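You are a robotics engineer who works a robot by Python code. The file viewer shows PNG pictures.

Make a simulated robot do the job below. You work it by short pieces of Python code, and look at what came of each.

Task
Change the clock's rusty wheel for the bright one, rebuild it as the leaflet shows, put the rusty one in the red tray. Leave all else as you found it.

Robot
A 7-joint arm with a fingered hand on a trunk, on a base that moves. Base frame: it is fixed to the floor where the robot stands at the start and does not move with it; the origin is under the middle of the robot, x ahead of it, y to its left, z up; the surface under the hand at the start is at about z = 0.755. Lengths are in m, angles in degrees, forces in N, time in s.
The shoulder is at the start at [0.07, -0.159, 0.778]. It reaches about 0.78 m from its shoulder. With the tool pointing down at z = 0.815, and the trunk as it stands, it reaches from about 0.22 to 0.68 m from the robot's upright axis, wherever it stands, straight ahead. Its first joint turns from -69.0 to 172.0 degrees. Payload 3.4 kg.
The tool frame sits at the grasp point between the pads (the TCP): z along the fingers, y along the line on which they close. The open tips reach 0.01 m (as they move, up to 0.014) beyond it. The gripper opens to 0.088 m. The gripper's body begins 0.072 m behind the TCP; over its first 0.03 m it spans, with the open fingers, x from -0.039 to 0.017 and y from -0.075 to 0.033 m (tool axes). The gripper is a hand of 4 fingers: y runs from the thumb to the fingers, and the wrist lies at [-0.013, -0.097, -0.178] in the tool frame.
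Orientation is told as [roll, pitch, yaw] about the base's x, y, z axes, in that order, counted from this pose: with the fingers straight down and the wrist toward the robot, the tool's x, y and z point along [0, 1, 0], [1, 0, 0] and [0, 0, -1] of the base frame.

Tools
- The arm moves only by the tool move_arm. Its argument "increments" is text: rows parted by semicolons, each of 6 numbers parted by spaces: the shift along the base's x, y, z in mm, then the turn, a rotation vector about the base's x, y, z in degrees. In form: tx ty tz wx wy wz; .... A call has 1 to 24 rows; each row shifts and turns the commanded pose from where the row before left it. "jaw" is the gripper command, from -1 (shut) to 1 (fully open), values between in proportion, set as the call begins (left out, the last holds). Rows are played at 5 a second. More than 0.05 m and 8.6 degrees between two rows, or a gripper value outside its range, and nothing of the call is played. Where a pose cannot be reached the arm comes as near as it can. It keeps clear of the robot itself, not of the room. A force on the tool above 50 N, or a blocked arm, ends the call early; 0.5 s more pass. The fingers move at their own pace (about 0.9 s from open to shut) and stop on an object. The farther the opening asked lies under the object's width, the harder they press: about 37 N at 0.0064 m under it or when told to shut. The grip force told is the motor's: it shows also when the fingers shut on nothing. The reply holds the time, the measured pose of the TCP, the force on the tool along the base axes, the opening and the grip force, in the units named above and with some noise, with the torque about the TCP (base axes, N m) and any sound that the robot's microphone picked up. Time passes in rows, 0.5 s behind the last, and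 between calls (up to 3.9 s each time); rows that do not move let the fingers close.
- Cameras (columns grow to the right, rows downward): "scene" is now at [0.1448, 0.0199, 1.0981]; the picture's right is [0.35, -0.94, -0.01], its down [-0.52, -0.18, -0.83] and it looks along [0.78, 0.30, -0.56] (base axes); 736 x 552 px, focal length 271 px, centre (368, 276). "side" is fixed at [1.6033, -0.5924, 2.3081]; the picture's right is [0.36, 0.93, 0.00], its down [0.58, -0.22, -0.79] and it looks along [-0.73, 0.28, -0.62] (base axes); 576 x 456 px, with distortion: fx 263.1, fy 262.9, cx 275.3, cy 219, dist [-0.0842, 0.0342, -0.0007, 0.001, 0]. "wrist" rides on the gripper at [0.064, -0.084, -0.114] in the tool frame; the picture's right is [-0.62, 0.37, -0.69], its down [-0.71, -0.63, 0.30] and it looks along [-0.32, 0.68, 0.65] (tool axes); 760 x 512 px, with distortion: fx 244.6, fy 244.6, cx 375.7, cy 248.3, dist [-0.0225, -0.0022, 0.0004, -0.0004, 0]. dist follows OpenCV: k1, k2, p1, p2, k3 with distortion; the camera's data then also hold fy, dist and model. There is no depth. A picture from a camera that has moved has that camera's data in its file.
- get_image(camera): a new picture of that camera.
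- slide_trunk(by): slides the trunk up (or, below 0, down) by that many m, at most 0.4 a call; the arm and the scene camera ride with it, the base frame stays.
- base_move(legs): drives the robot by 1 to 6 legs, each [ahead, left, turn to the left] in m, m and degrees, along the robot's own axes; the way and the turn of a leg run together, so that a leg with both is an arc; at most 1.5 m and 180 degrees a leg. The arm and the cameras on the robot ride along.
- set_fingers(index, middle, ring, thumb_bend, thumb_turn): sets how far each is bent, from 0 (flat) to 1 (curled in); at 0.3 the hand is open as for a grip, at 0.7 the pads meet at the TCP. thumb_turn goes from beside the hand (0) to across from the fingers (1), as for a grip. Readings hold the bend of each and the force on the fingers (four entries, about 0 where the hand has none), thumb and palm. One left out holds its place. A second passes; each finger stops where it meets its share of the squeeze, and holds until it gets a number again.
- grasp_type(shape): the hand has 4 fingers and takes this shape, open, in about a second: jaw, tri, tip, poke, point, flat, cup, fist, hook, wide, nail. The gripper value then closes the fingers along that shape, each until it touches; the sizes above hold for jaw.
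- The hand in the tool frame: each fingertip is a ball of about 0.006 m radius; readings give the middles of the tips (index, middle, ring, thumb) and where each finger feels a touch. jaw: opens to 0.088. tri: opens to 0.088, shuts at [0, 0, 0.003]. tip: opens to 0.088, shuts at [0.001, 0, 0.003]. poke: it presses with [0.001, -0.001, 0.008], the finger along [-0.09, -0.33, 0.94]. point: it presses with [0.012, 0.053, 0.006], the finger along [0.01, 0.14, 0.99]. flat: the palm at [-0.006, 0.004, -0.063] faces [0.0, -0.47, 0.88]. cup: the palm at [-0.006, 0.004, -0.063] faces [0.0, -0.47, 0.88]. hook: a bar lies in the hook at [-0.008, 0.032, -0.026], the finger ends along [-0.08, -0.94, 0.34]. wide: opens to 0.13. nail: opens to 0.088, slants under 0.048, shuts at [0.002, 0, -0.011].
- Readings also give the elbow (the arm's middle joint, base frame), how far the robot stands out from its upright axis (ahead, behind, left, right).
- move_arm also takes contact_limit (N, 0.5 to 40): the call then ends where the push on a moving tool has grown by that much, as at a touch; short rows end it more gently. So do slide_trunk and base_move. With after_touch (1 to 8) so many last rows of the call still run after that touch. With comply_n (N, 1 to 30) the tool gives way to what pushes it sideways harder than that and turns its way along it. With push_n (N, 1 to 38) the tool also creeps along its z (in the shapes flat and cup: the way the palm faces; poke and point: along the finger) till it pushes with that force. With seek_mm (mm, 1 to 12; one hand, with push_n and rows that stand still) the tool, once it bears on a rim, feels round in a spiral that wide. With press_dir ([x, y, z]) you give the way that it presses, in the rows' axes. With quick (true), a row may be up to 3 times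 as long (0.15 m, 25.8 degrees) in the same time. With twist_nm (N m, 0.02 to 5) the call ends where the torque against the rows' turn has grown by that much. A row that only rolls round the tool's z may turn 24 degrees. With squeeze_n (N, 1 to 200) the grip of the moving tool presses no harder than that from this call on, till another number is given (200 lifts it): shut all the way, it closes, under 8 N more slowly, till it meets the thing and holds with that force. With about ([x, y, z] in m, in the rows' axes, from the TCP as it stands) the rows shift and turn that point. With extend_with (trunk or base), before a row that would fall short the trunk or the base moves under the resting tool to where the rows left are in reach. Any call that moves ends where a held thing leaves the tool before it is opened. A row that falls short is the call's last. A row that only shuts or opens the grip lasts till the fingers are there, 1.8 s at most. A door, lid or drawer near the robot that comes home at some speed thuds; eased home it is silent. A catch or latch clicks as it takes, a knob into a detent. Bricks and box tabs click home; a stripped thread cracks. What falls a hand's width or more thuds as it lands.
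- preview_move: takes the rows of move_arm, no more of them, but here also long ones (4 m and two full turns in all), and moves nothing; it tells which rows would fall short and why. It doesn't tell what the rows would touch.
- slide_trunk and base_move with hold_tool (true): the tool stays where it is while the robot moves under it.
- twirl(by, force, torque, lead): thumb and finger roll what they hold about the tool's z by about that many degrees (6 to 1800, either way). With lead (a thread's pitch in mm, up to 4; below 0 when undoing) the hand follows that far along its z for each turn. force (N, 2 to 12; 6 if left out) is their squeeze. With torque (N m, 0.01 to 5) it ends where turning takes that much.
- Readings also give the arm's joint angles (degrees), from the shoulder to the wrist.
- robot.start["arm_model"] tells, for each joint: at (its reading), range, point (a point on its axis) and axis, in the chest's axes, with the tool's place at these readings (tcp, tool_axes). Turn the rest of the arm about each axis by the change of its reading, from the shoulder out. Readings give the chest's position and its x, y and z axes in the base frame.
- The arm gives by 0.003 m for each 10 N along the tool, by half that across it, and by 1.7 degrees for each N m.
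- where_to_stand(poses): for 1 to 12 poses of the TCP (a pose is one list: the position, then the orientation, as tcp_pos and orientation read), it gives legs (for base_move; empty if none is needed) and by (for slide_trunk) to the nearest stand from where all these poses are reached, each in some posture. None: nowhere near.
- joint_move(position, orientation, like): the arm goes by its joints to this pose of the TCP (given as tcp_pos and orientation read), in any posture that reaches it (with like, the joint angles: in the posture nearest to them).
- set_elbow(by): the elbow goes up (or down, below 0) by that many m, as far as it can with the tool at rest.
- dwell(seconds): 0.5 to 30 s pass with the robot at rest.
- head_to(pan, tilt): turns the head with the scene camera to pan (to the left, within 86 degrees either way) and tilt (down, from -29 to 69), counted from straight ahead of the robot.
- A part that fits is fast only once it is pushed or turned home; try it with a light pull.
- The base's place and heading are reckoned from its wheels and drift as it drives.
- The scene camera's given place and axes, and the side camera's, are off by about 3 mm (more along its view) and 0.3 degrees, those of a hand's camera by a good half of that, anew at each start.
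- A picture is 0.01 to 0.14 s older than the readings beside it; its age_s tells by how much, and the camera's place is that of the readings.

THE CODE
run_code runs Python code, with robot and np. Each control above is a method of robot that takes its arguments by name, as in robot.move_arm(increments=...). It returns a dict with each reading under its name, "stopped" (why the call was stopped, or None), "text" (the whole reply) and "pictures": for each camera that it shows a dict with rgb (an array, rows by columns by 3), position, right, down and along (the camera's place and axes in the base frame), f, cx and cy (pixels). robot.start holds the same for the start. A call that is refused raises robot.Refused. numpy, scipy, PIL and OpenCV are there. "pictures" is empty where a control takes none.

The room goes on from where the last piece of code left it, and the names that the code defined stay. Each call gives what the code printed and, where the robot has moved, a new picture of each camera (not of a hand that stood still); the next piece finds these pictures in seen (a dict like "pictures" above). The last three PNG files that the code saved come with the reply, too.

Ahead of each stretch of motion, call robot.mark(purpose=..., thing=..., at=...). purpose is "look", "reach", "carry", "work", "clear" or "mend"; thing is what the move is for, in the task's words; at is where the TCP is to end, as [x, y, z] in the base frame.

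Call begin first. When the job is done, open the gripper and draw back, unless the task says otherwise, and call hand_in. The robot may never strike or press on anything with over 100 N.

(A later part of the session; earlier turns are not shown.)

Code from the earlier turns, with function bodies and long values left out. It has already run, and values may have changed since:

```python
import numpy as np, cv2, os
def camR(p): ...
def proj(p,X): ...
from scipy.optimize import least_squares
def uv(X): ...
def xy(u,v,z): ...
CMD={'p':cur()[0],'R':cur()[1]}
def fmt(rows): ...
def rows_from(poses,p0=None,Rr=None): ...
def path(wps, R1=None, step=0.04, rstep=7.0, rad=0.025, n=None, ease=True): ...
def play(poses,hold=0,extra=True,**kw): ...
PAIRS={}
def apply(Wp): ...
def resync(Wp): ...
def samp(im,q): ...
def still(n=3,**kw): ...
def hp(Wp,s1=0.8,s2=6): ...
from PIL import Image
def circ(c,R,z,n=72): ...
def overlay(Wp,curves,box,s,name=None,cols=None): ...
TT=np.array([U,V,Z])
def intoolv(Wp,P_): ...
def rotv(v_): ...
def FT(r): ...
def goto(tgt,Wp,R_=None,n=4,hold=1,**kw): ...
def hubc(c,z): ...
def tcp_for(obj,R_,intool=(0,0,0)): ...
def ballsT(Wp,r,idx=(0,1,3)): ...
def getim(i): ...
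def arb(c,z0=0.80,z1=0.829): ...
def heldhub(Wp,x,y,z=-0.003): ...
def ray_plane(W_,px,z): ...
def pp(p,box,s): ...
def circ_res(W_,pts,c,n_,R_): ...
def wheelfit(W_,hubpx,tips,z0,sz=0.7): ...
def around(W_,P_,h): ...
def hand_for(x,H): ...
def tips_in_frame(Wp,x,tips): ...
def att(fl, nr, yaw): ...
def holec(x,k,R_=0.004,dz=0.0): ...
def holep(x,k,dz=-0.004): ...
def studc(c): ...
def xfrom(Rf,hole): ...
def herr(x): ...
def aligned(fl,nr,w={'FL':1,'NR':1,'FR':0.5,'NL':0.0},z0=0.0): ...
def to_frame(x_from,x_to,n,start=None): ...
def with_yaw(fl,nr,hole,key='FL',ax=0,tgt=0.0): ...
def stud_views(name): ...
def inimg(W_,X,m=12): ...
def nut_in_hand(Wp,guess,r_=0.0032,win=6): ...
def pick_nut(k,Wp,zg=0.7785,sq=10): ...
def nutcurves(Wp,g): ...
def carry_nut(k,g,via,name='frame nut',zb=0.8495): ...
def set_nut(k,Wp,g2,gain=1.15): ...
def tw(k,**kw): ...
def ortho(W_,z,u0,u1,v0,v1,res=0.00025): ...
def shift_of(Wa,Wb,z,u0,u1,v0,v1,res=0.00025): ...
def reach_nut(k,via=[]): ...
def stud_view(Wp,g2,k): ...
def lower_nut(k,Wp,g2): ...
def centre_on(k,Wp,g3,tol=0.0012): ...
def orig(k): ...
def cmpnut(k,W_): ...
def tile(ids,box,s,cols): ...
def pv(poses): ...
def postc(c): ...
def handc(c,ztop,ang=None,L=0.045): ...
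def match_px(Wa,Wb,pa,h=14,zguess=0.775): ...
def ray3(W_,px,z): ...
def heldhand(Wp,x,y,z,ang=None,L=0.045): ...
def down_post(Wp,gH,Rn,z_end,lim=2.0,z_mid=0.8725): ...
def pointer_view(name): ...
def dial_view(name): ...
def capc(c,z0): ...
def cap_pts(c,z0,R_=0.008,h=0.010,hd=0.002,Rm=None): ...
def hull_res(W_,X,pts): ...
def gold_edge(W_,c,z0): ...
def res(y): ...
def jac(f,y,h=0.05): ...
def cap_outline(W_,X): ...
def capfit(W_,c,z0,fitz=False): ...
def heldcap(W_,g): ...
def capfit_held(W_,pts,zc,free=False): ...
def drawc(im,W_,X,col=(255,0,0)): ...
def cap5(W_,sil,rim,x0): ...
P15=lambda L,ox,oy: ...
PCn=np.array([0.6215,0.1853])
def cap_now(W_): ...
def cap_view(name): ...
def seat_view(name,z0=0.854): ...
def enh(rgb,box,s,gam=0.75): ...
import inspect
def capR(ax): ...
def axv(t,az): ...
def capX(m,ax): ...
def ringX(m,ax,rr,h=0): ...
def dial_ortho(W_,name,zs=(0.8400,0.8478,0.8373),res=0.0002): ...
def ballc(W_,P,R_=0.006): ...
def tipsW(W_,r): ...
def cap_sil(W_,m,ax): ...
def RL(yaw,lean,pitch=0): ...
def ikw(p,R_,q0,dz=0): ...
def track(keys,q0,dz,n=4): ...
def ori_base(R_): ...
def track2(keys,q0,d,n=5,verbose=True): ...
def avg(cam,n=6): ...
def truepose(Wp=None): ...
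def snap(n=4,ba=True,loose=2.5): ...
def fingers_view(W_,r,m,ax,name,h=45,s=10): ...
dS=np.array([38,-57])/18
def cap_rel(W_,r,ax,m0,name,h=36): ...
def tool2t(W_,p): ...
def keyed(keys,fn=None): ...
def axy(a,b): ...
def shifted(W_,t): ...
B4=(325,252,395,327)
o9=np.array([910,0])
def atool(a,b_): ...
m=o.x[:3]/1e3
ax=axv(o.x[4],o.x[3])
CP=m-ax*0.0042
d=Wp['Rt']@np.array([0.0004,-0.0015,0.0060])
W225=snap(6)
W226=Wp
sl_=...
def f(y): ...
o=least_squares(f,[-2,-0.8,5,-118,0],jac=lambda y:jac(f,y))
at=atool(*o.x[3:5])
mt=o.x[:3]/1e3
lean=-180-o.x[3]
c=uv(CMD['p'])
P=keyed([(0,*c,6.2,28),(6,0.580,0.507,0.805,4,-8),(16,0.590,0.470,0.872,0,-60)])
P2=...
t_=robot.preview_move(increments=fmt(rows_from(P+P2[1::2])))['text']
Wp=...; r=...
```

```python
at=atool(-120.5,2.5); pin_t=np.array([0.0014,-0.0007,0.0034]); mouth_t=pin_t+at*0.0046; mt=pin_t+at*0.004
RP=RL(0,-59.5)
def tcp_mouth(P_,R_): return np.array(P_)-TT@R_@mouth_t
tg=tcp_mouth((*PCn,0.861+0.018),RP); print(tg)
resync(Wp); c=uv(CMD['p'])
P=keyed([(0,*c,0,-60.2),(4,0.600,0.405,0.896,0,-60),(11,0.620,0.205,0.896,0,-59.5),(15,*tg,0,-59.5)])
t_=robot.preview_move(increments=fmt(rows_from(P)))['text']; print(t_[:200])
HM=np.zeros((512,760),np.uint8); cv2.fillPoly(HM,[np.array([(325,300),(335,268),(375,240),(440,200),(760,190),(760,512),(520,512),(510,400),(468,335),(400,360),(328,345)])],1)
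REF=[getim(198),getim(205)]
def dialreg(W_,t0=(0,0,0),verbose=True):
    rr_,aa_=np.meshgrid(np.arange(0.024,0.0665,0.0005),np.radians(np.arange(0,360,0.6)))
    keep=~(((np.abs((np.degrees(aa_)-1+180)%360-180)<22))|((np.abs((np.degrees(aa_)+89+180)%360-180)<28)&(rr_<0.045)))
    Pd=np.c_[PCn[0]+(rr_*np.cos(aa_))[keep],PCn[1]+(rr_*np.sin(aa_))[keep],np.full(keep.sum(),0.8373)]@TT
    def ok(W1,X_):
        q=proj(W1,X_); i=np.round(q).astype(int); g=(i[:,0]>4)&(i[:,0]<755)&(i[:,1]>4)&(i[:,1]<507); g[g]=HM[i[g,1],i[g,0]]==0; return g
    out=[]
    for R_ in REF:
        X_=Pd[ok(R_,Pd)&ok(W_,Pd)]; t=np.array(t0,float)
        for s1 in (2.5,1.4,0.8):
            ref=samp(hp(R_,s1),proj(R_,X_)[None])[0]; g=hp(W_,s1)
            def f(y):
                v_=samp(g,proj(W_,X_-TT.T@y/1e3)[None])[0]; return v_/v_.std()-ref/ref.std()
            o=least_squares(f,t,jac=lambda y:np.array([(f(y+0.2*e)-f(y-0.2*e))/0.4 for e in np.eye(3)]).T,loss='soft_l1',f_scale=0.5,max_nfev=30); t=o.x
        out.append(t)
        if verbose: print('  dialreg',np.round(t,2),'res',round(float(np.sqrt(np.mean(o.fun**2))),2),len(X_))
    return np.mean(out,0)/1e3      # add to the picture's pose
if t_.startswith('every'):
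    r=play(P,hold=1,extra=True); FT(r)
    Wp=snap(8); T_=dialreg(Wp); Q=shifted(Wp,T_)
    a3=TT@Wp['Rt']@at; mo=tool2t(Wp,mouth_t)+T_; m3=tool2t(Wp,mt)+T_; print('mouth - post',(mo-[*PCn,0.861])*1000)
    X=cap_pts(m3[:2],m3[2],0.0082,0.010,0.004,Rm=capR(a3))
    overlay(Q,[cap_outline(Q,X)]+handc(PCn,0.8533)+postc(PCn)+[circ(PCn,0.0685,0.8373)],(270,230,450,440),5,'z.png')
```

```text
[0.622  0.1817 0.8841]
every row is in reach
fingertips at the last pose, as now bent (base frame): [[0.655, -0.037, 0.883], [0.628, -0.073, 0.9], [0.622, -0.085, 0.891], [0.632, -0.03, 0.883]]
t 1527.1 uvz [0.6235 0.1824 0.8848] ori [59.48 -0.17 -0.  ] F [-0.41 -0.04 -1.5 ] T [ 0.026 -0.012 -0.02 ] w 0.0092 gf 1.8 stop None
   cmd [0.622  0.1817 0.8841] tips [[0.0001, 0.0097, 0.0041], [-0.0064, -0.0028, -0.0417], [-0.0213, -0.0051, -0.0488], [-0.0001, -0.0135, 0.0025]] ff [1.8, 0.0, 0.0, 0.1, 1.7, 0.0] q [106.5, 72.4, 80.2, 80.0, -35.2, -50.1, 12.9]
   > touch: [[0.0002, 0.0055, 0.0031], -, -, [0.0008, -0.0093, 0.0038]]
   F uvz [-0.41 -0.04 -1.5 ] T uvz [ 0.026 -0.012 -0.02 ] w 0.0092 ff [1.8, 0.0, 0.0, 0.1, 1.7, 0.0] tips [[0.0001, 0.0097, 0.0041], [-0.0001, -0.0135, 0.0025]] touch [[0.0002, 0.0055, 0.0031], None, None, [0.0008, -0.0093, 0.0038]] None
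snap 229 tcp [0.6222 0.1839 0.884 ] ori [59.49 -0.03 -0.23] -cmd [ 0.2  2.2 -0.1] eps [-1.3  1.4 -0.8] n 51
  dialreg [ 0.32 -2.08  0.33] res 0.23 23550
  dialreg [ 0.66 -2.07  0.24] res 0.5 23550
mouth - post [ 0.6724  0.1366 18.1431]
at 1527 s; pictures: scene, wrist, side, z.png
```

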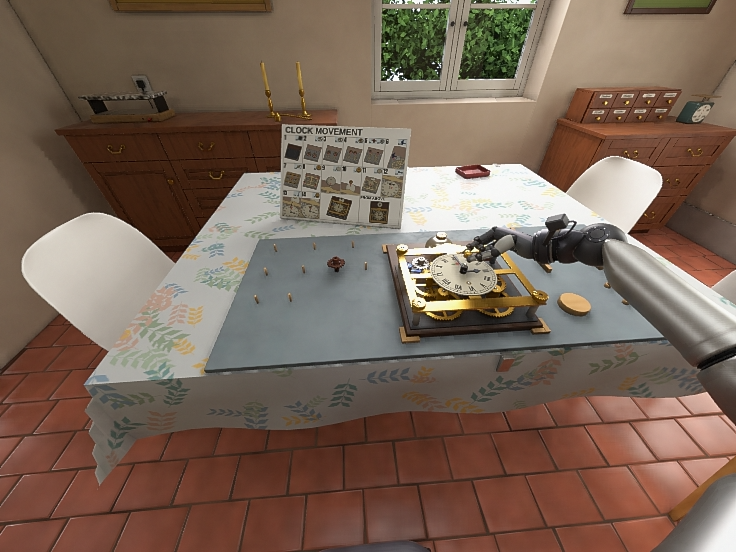

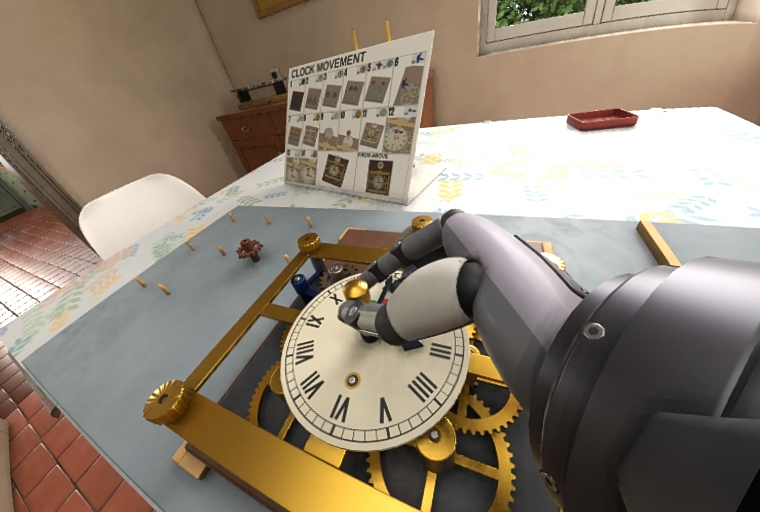

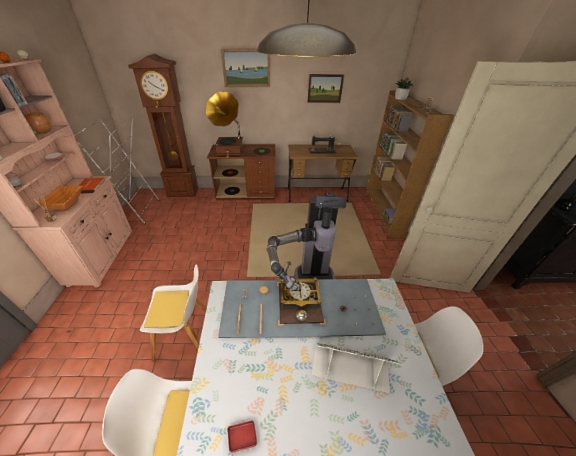

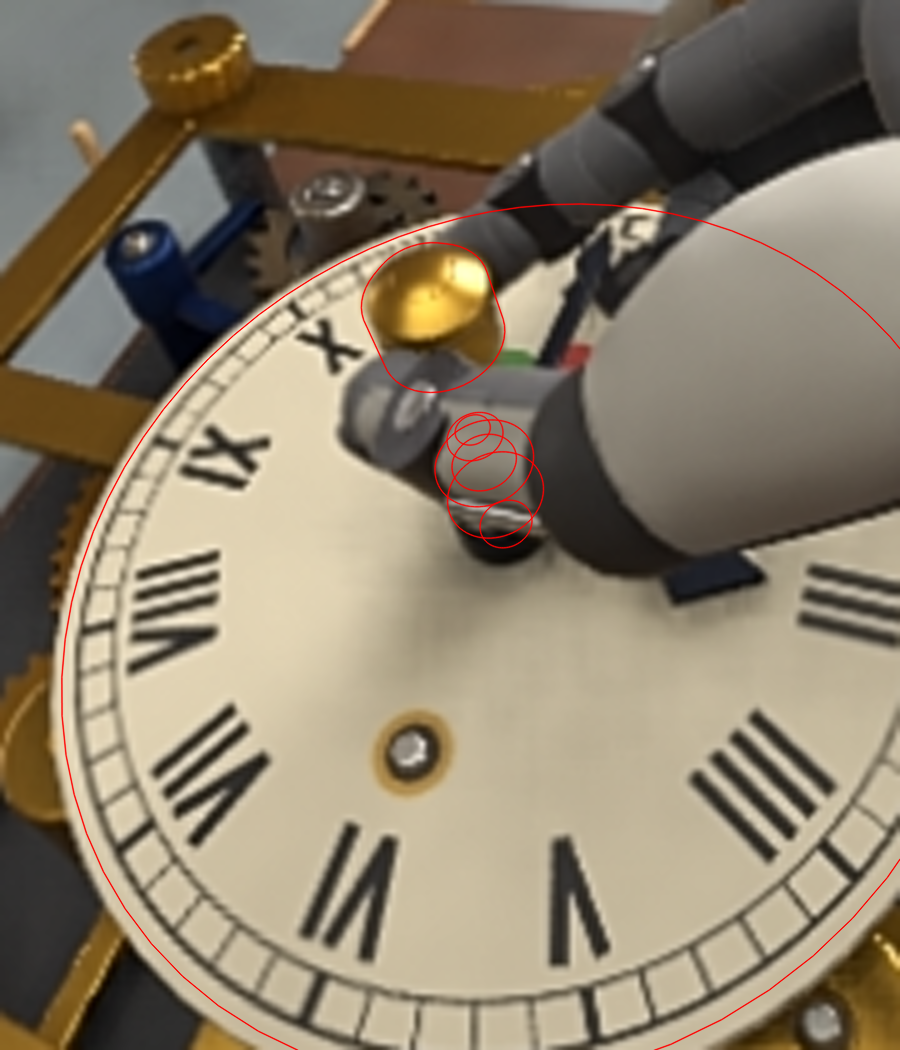

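```python
ims=[]
for i in (198,201,203,205):
    W_=getim(i); Tq=dialreg(W_,verbose=False); Qq=shifted(W_,Tq); print(i,np.round(Tq*1000,2))
    ims.append(overlay(Qq,postc(PCn)[:2]+[circ(PCn,0.004,0.8533)],around(Qq,(*PCn,0.857),16),14))
Image.fromarray(np.hstack(ims)).save('w.png')
c=uv(CMD['p']); d=np.array([*PCn,0.861+0.003])-mo
r=play(path([tuple(c+d)],n=5),hold=1,extra=False,contact_limit=1.5); FT(r)
def insview(name):
    global T_,Q,mo
    T_=dialreg(Wp); Q=shifted(Wp,T_)
    a3=TT@Wp['Rt']@at; mo=tool2t(Wp,mouth_t)+T_; m3=tool2t(Wp,mt)+T_; print('mouth - post',(mo-[*PCn,0.861])*1000)
    X=cap_pts(m3[:2],m3[2],0.0082,0.010,0.004,Rm=capR(a3))
    a=overlay(Q,[cap_outline(Q,X)]+handc(PCn,0.8533)[::2]+postc(PCn)[:2],(325,260,400,335),12)
    S=avg('scene',12); q=proj(S,xy(*PCn,0.858))[0]+dS; bs=(int(q[0])-18,int(q[1])-18,int(q[0])+18,int(q[1])+18)
    Image.fromarray(np.hstack([a,enh(S['rgb'],bs,25)])).save(name)
Wp=snap(8); insview('z.png')
```

```text
Traceback (most recent call last):
  File "code251", line 3, in <module>
    W_=getim(i); Tq=dialreg(W_,verbose=False); Qq=shifted(W_,Tq); print(i,np.round(Tq*1000,2))
                    ~~~~~~~^^^^^^^^^^^^^^^^^^
  File "code250", line 20, in dialreg
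    ref=samp(hp(R_,s1),proj(R_,X_)[None])[0]; g=hp(W_,s1)
        ~~~~^^^^^^^^^^^^^^^^^^^^^^^^^^^^^
  File "code33", line 4, in samp
    return cv2.remap(im,q[...,0].reshape(-1,sh[-1]),q[...,1].reshape(-1,sh[-1]),cv2.INTER_LINEAR).reshape(sh+im.shape[2:])
           ~~~~~~~~~^^^^^^^^^^^^^^^^^^^^^^^^^^^^^^^^^^^^^^^^^^^^^^^^^^^^^^^^^^^^^^^^^^^^^^^^^^^^^
cv2.error: OpenCV(4.12.0) /io/opencv/modules/imgproc/src/imgwarp.cpp:1713: error: (-215:Assertion failed) dst.cols < SHRT_MAX && dst.rows < SHRT_MAX && src.cols < SHRT_MAX && src.rows < SHRT_MAX in function 'remap'
at 1527 s; pictures: none, as the robot has not moved
```

```python
exec(inspect.getsource(dialreg).replace("X_=Pd[ok(R_,Pd)&ok(W_,Pd)];","X_=Pd[ok(R_,Pd)&ok(W_,Pd)]; X_=X_[::1+len(X_)//30000];"),globals())
ims=[]
for i in (198,201,203,205):
    W_=getim(i); Tq=dialreg(W_,verbose=False); Qq=shifted(W_,Tq); print(i,np.round(Tq*1000,2))
    ims.append(overlay(Qq,postc(PCn)[:2]+[circ(PCn,0.004,0.8533)],around(Qq,(*PCn,0.857),16),14))
Image.fromarray(np.hstack(ims)).save('w.png')
def insview(name):
    global T_,Q,mo
    T_=dialreg(Wp); Q=shifted(Wp,T_)
    a3=TT@Wp['Rt']@at; mo=tool2t(Wp,mouth_t)+T_; m3=tool2t(Wp,mt)+T_; print('mouth - post',(mo-[*PCn,0.861])*1000)
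    X=cap_pts(m3[:2],m3[2],0.0082,0.010,0.004,Rm=capR(a3))
    a=overlay(Q,[cap_outline(Q,X)]+handc(PCn,0.8533)[::2]+postc(PCn)[:2],(325,260,400,335),12)
    S=avg('scene',12); q=proj(S,xy(*PCn,0.861))[0]+dS; bs=(int(q[0])-18,int(q[1])-18,int(q[0])+18,int(q[1])+18)
    S2=dict(S); S2['cx']=S['cx']+dS[0]; S2['cy']=S['cy']+dS[1]
    Image.fromarray(np.hstack([a,overlay(S2,[cap_outline(S2,X)]+handc(PCn,0.8533)[::2]+postc(PCn)[:2],bs,25)])).save(name)
insview('z.png')
```

```text
198 [ 0.14 -0.01 -0.01]
201 [ 0.09 -0.06 -0.01]
203 [-0.18  0.04  0.14]
205 [-0.18  0.03  0.14]
  dialreg [ 0.32 -2.08  0.33] res 0.23 23550
  dialreg [ 0.66 -2.07  0.24] res 0.5 23550
mouth - post [ 0.6724  0.1366 18.1431]
at 1527 s; pictures: w.png, z.png
```

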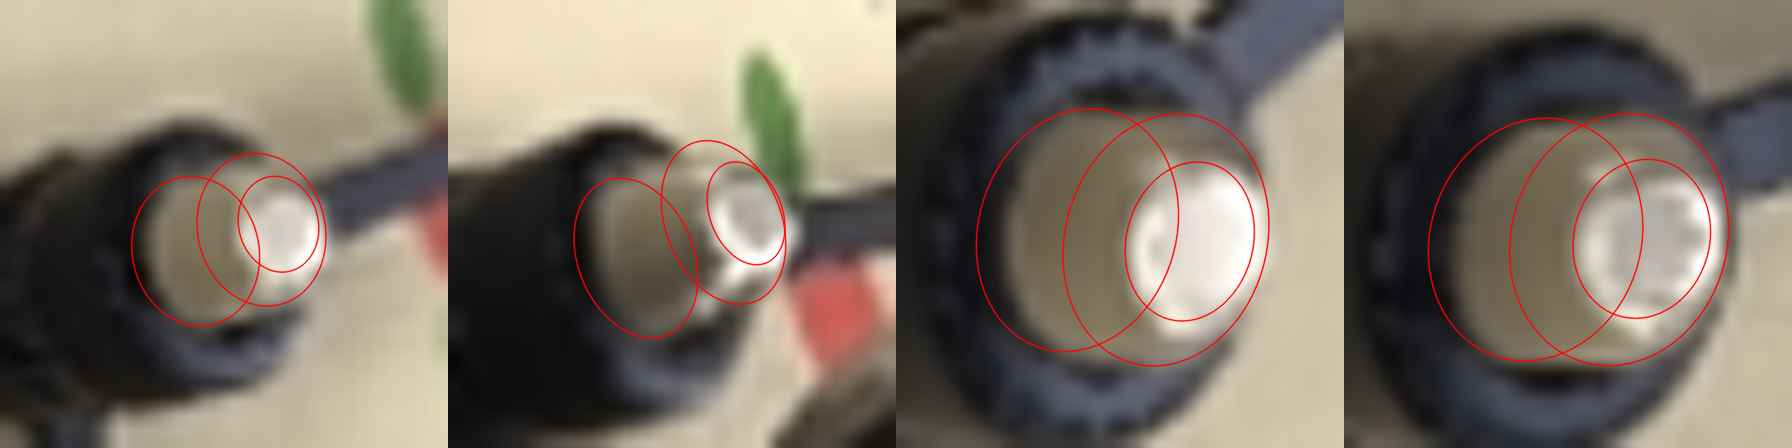

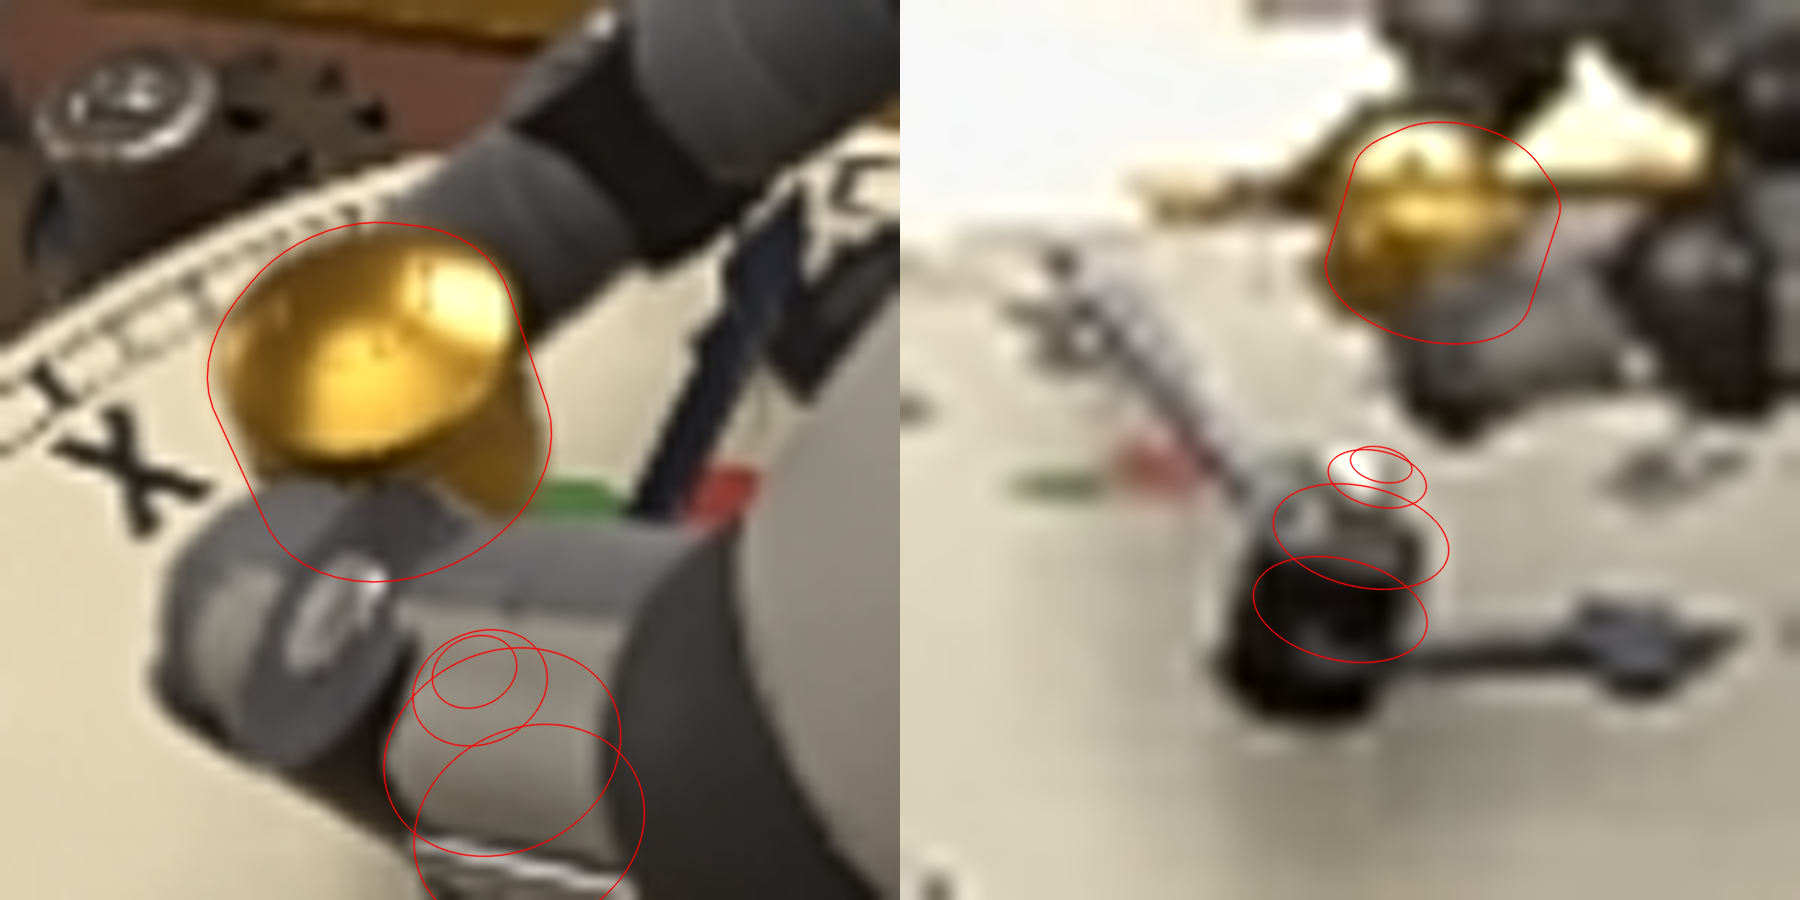

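```python
PCn=np.array([0.6217,0.1853])
c=uv(CMD['p']); d=np.array([*PCn,0.861+0.0025])-mo
r=play(path([tuple(c+d)],n=5),hold=1,extra=False); FT(r)
Wp=snap(8); insview('z.png')
```

```text
t 1528.4 uvz [0.6229 0.1805 0.8692] ori [59.48 -0.23 -0.07] F [-0.4  -0.67  0.  ] T [-0.016  0.015  0.01 ] w 0.0092 gf 2.0 stop None
   > touch: [[-0.0008, 0.0055, 0.0022], -, -, [0.0008, -0.0088, 0.0038]]
   F uvz [-0.4  -0.67  0.  ] T uvz [-0.016  0.015  0.01 ] w 0.0092 ff [1.6, 0.0, 0.0, 0.0, 1.7, 0.1] tips [[0.0001, 0.0097, 0.0041], [-0.0001, -0.0135, 0.0025]] touch [[-0.0008, 0.0055, 0.0022], None, None, [0.0008, -0.0088, 0.0038]] None
snap 230 tcp [0.623  0.1821 0.8748] ori [59.38 -0.44 -0.17] -cmd [1.4 0.6 6.4] eps [0.1 1.7 5.6] n 159
  dialreg [-1.78 -1.72 -5.99] res 0.25 23883
  dialreg [  4.72   3.76 -16.7 ] res 1.1 23883
mouth - post [ 2.2946  1.4915 -2.6409]
at 1528 s; pictures: scene, wrist, side, z.png
```

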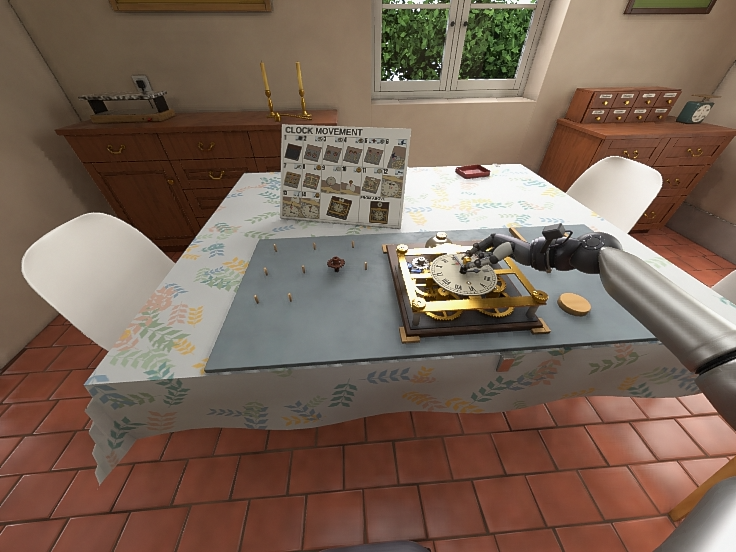

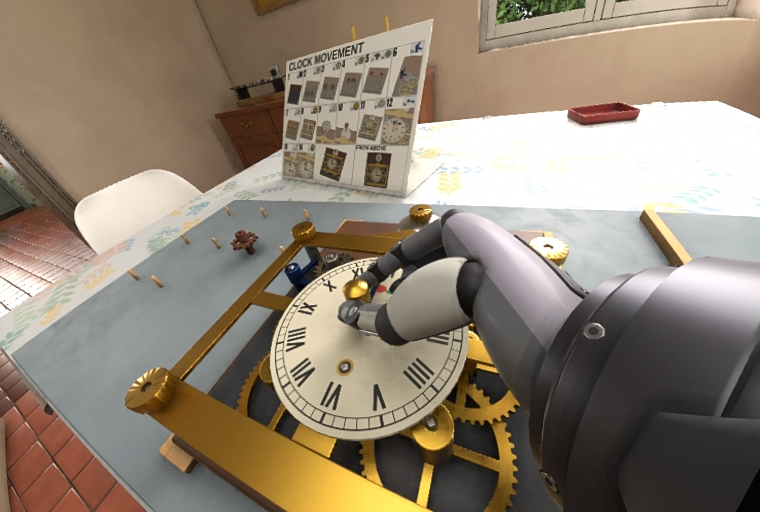

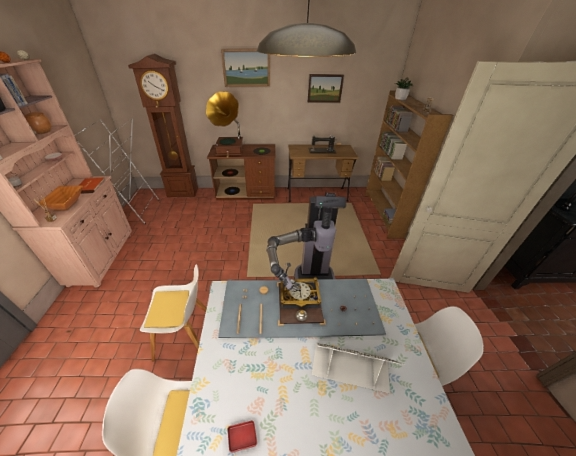

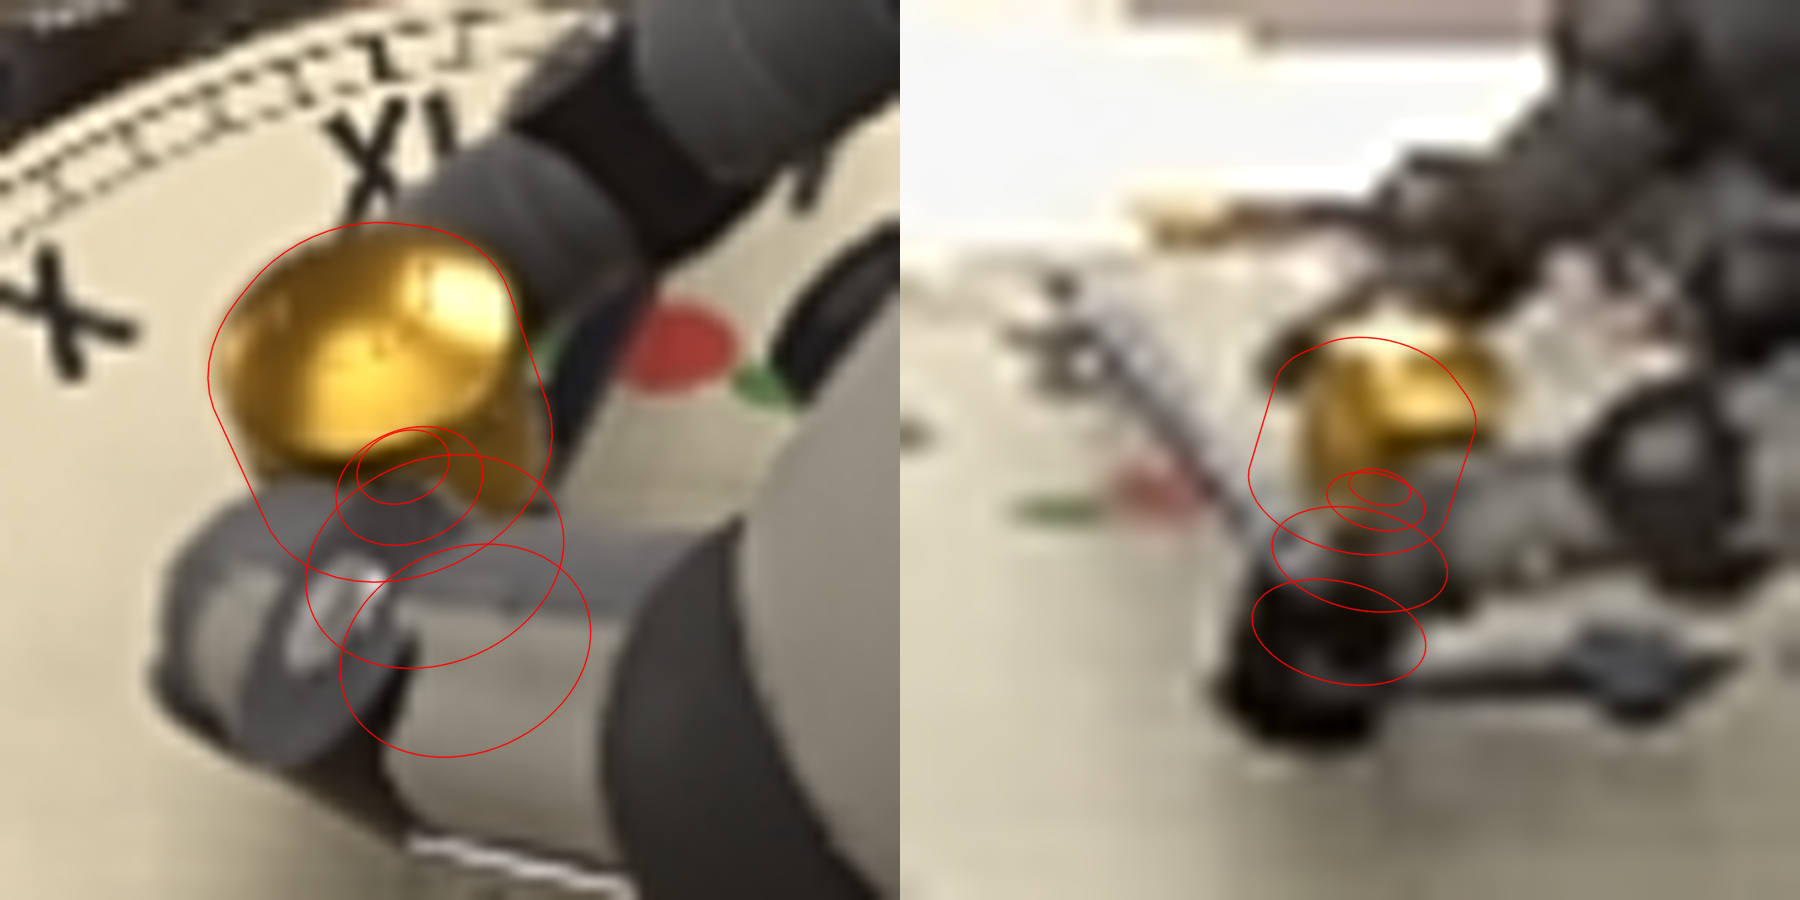

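```python
for k in [k for k in PAIRS if k[1] in (229,230)]: PAIRS.pop(k)
def ksnap(n=8):
    W_=avg('wrist',n); W_['c0']=np.array(W_['position']).copy(); W_['R0']=camR(W_).T.copy(); W_['eps']=np.zeros(6); apply(W_); return W_
def dialreg6(W_,refs=None,verbose=True):
    rr_,aa_=np.meshgrid(np.arange(0.024,0.0665,0.0006),np.radians(np.arange(0,360,0.7)))
    keep=~(((np.abs((np.degrees(aa_)-1+180)%360-180)<22))|((np.abs((np.degrees(aa_)+89+180)%360-180)<28)&(rr_<0.045)))
    Pd=np.c_[PCn[0]+(rr_*np.cos(aa_))[keep],PCn[1]+(rr_*np.sin(aa_))[keep],np.full(keep.sum(),0.8373)]@TT
    def ok(W1,X_):
        q=proj(W1,X_); i=np.round(q).astype(int); g=(i[:,0]>4)&(i[:,0]<755)&(i[:,1]>4)&(i[:,1]<507); g[g]=HM[i[g,1],i[g,0]]==0; return g
    R_=REF[0]; X_=Pd[ok(R_,Pd)&ok(W_,Pd)]; y=np.zeros(6); p0=W_['tcp'].copy(); e0=W_['eps'].copy()
    def mv(y): return (X_-p0-TT.T@y[:3]/1e3)@rotv(TT.T@y[3:])+p0
    for s1 in (3.5,2.2,1.4,0.8):
        ref=samp(hp(R_,s1),proj(R_,X_)[None])[0]; g=hp(W_,s1)
        def f(y):
            v_=samp(g,proj(W_,mv(y))[None])[0]; return np.r_[v_/v_.std()-ref/ref.std(),np.repeat(y[3:]*1.0,60)]
        o=least_squares(f,y,jac=lambda y:np.array([(f(y+0.15*e)-f(y-0.15*e))/0.3 for e in np.eye(6)]).T,loss='soft_l1',f_scale=0.5,max_nfev=30); y=o.x
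    W_['eps']=e0+np.r_[TT.T@y[:3]/1e3,TT.T@np.radians(y[3:])]; apply(W_)
    if verbose: print('  dial',np.round(y,2),'res',round(float(np.sqrt(np.mean(o.fun**2))),2),'tcp',np.round(uv(W_['tcp']),4),'-cmd',np.round(uv(W_['tcp']-CMD['p'])*1000,1))
def insview(name):
    global mo
    a3=TT@Wp['Rt']@at; mo=tool2t(Wp,mouth_t); m3=tool2t(Wp,mt); print('mouth - post',(mo-[*PCn,0.861])*1000)
    X=cap_pts(m3[:2],m3[2],0.0079,0.010,0.004,Rm=capR(a3))
    a=overlay(Wp,[cap_outline(Wp,X)]+handc(PCn,0.8533)[::2]+postc(PCn)[:2],(325,260,400,335),12)
    S=avg('scene',12); d2=dS+[-0.85,0]; q=proj(S,xy(*PCn,0.861))[0]+d2; bs=(int(q[0])-18,int(q[1])-18,int(q[0])+18,int(q[1])+18)
    S2=dict(S); S2['cx']=S['cx']+d2[0]; S2['cy']=S['cy']+d2[1]
    Image.fromarray(np.hstack([a,overlay(S2,[cap_outline(S2,X)]+handc(PCn,0.8533)[::2]+postc(PCn)[:2],bs,25)])).save(name)
Wp=ksnap(8); dialreg6(Wp); insview('z.png')
```

```text
dial [-1.48 -0.04 -0.52  0.01  0.11  0.04] res 0.22 tcp [0.6214 0.1804 0.8687] -cmd [-0.2 -1.1  0.2]
mouth - post [-0.8103 -1.2318  2.5518]
at 1528 s; pictures: z.png
```

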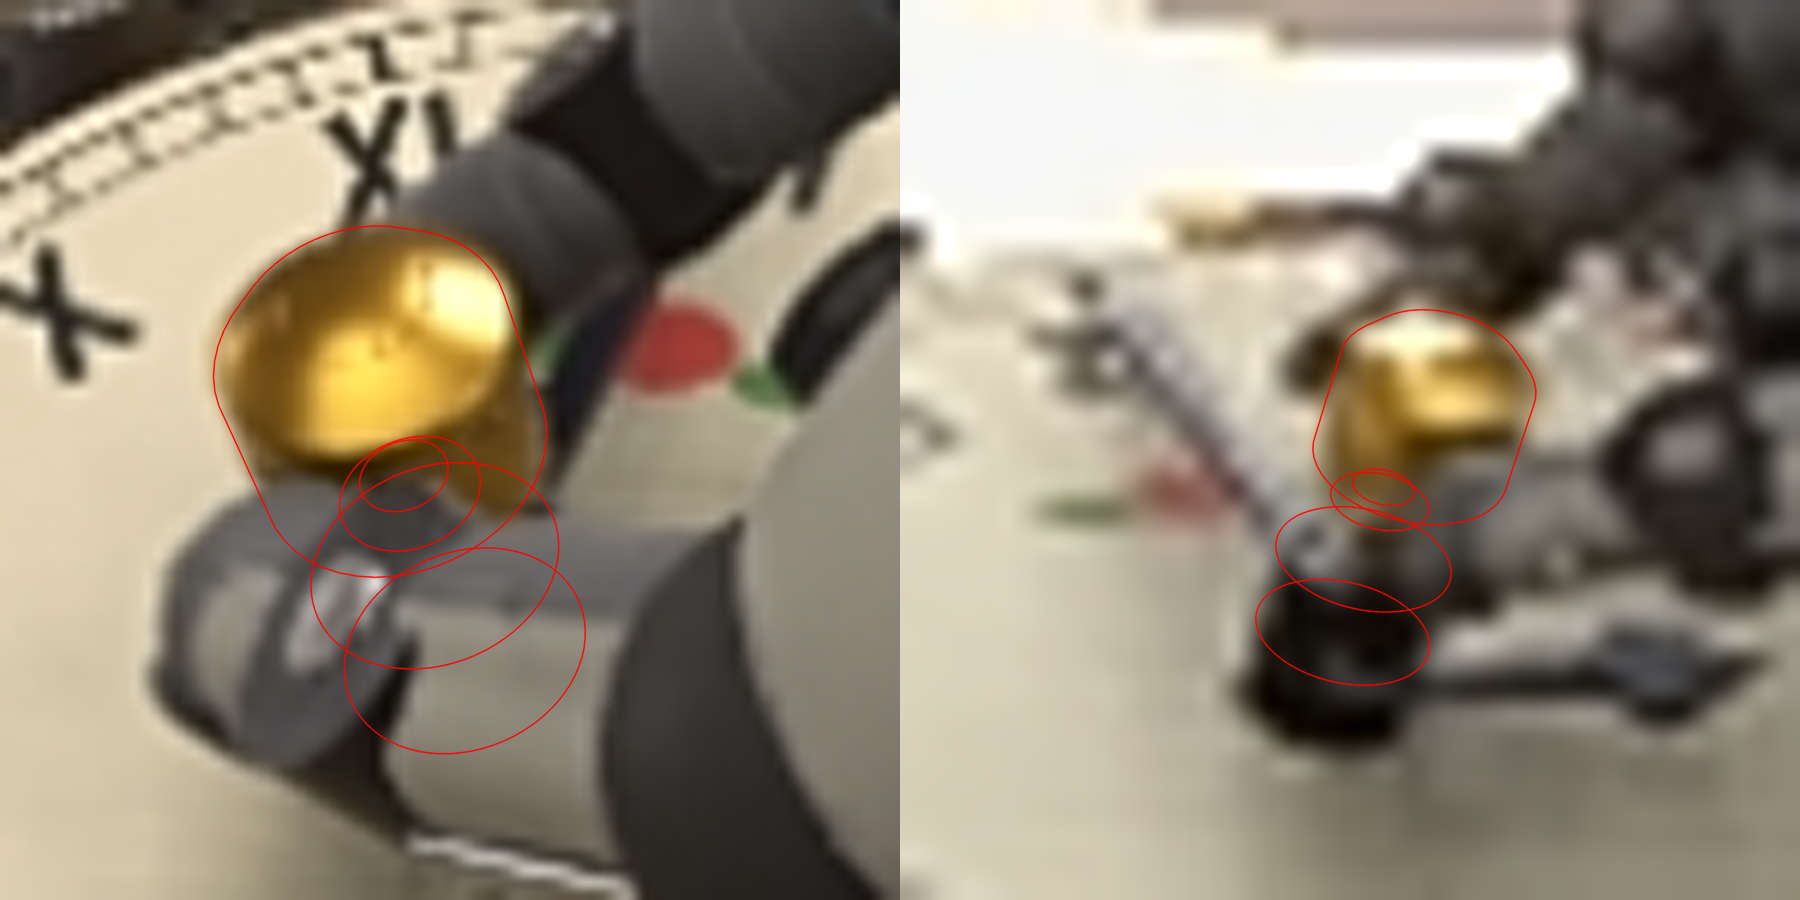

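```python
c=uv(CMD['p'])
r=play(path([tuple(c+[0.0011,0.0016,-0.0015])],n=2),hold=1,extra=False); FT(r)
Wp=ksnap(8); dialreg6(Wp); insview('z.png')
```

```text
t 1529.3 uvz [0.6229 0.1835 0.8666] ori [59.44 -0.07  0.01] F [1.23 0.12 0.5 ] T [0.009 0.003 0.03 ] w 0.0092 gf 2.0 stop None
   > touch: [[-0.0002, 0.0061, 0.0027], -, -, [0.0022, -0.0101, 0.0039]]
   F uvz [1.23 0.12 0.5 ] T uvz [0.009 0.003 0.03 ] w 0.0092 ff [1.7, 0.0, 0.0, 0.0, 1.7, 0.0] tips [[0.0001, 0.0097, 0.0041], [-0.0001, -0.0135, 0.0025]] touch [[-0.0002, 0.0061, 0.0027], None, None, [0.0022, -0.0101, 0.0039]] None
  dial [-0.01 -0.78  0.36  0.07 -0.01 -0.03] res 0.22 tcp [0.6229 0.1827 0.867 ] -cmd [ 0.2 -0.4  0. ]
mouth - post [0.6645 1.0766 0.8569]
at 1529 s; pictures: scene, wrist, side, z.png
```

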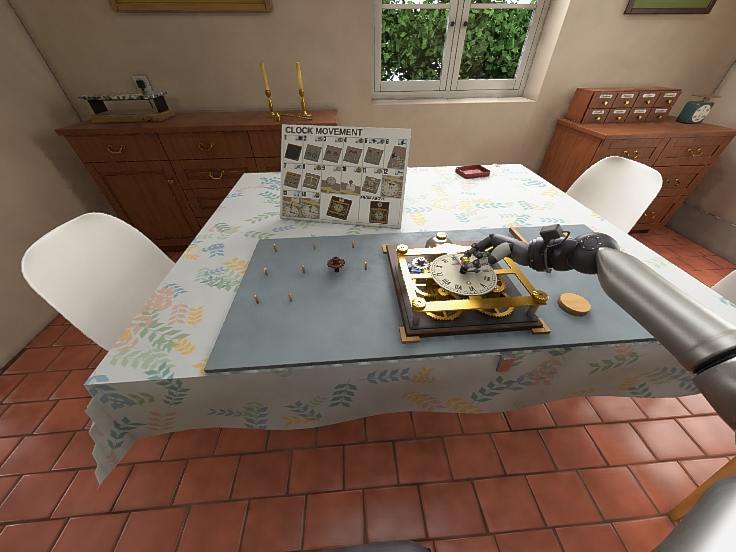

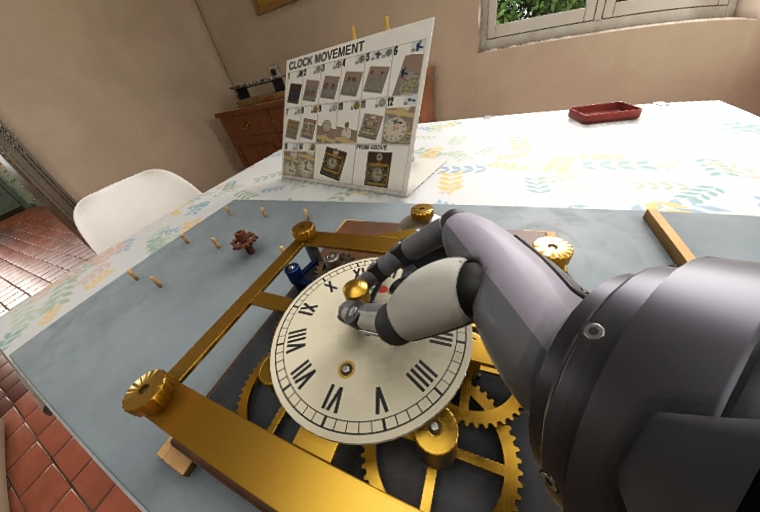

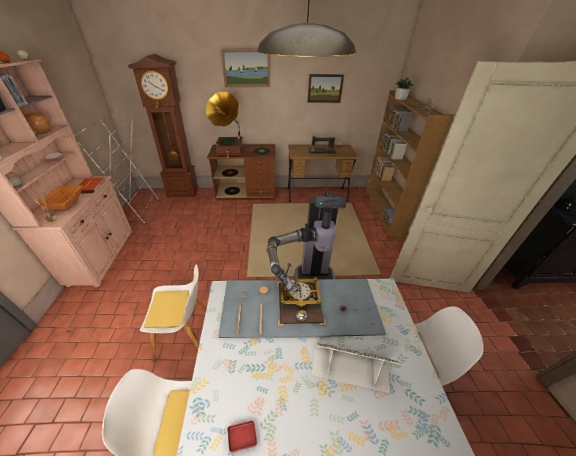

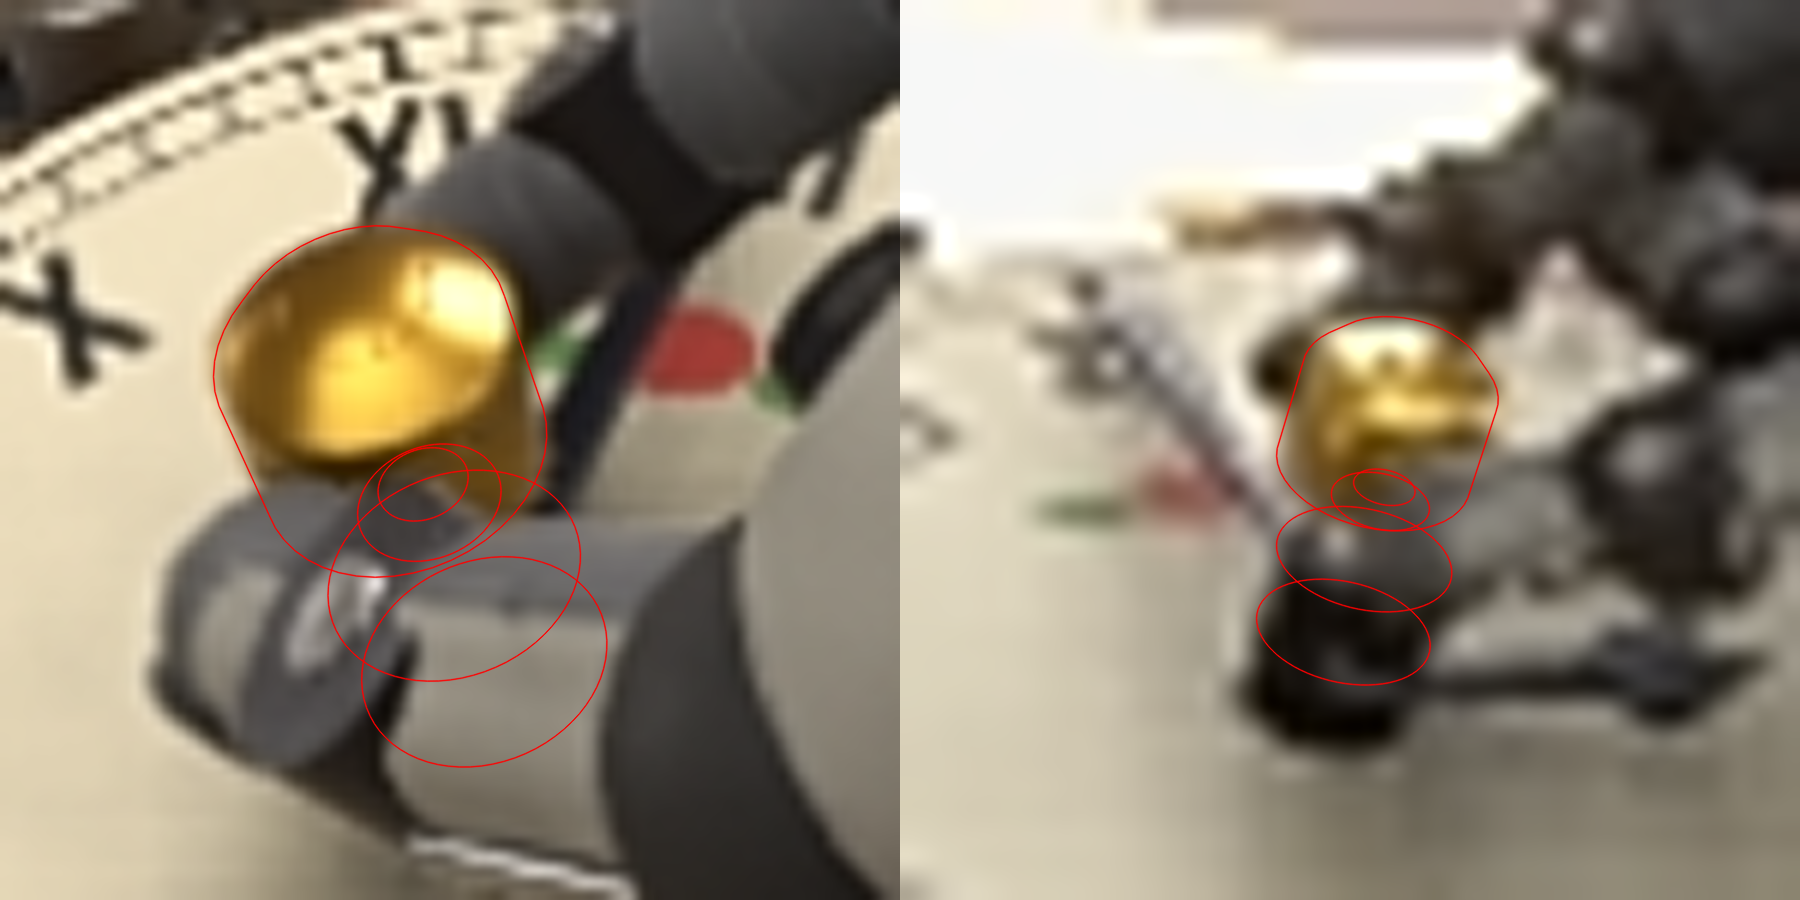

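```python
c=uv(CMD['p'])
r=play(path([tuple(c+[-0.0004,-0.0006,-0.0008]),tuple(c+[-0.0004,-0.0006,-0.0028])],n=4,rad=0.0005),hold=2,extra=False); FT(r)
Wp=ksnap(8); dialreg6(Wp); insview('z.png')
```

```text
t 1530.5 uvz [0.6217 0.1829 0.8656] ori [59.59 -0.11 -0.07] F [ 0.48 -0.15  0.5 ] T [-0.003 -0.022 -0.04 ] w 0.0092 gf 2.1 stop None
   > mean force: [0.31, -0.39, 0.42]
   > touch: [[-0.0004, 0.0054, 0.003], -, -, [0.0013, -0.0082, 0.0037]]
   F uvz [ 0.42 -0.26  0.42] T uvz [-0.003 -0.022 -0.04 ] w 0.0092 ff [2.0, 0.1, 0.0, 0.1, 1.6, 0.0] tips [[0.0001, 0.0097, 0.0041], [-0.0001, -0.0135, 0.0025]] touch [[-0.0004, 0.0054, 0.003], None, None, [0.0013, -0.0082, 0.0037]] None
  dial [-0.19 -0.53 -1.26 -0.06  0.05  0.04] res 0.21 tcp [0.6215 0.1824 0.8644] -cmd [-0.7 -0.1  0.2]
mouth - post [-0.6569  0.7188 -1.7331]
at 1531 s; pictures: scene, wrist, side, z.png
```

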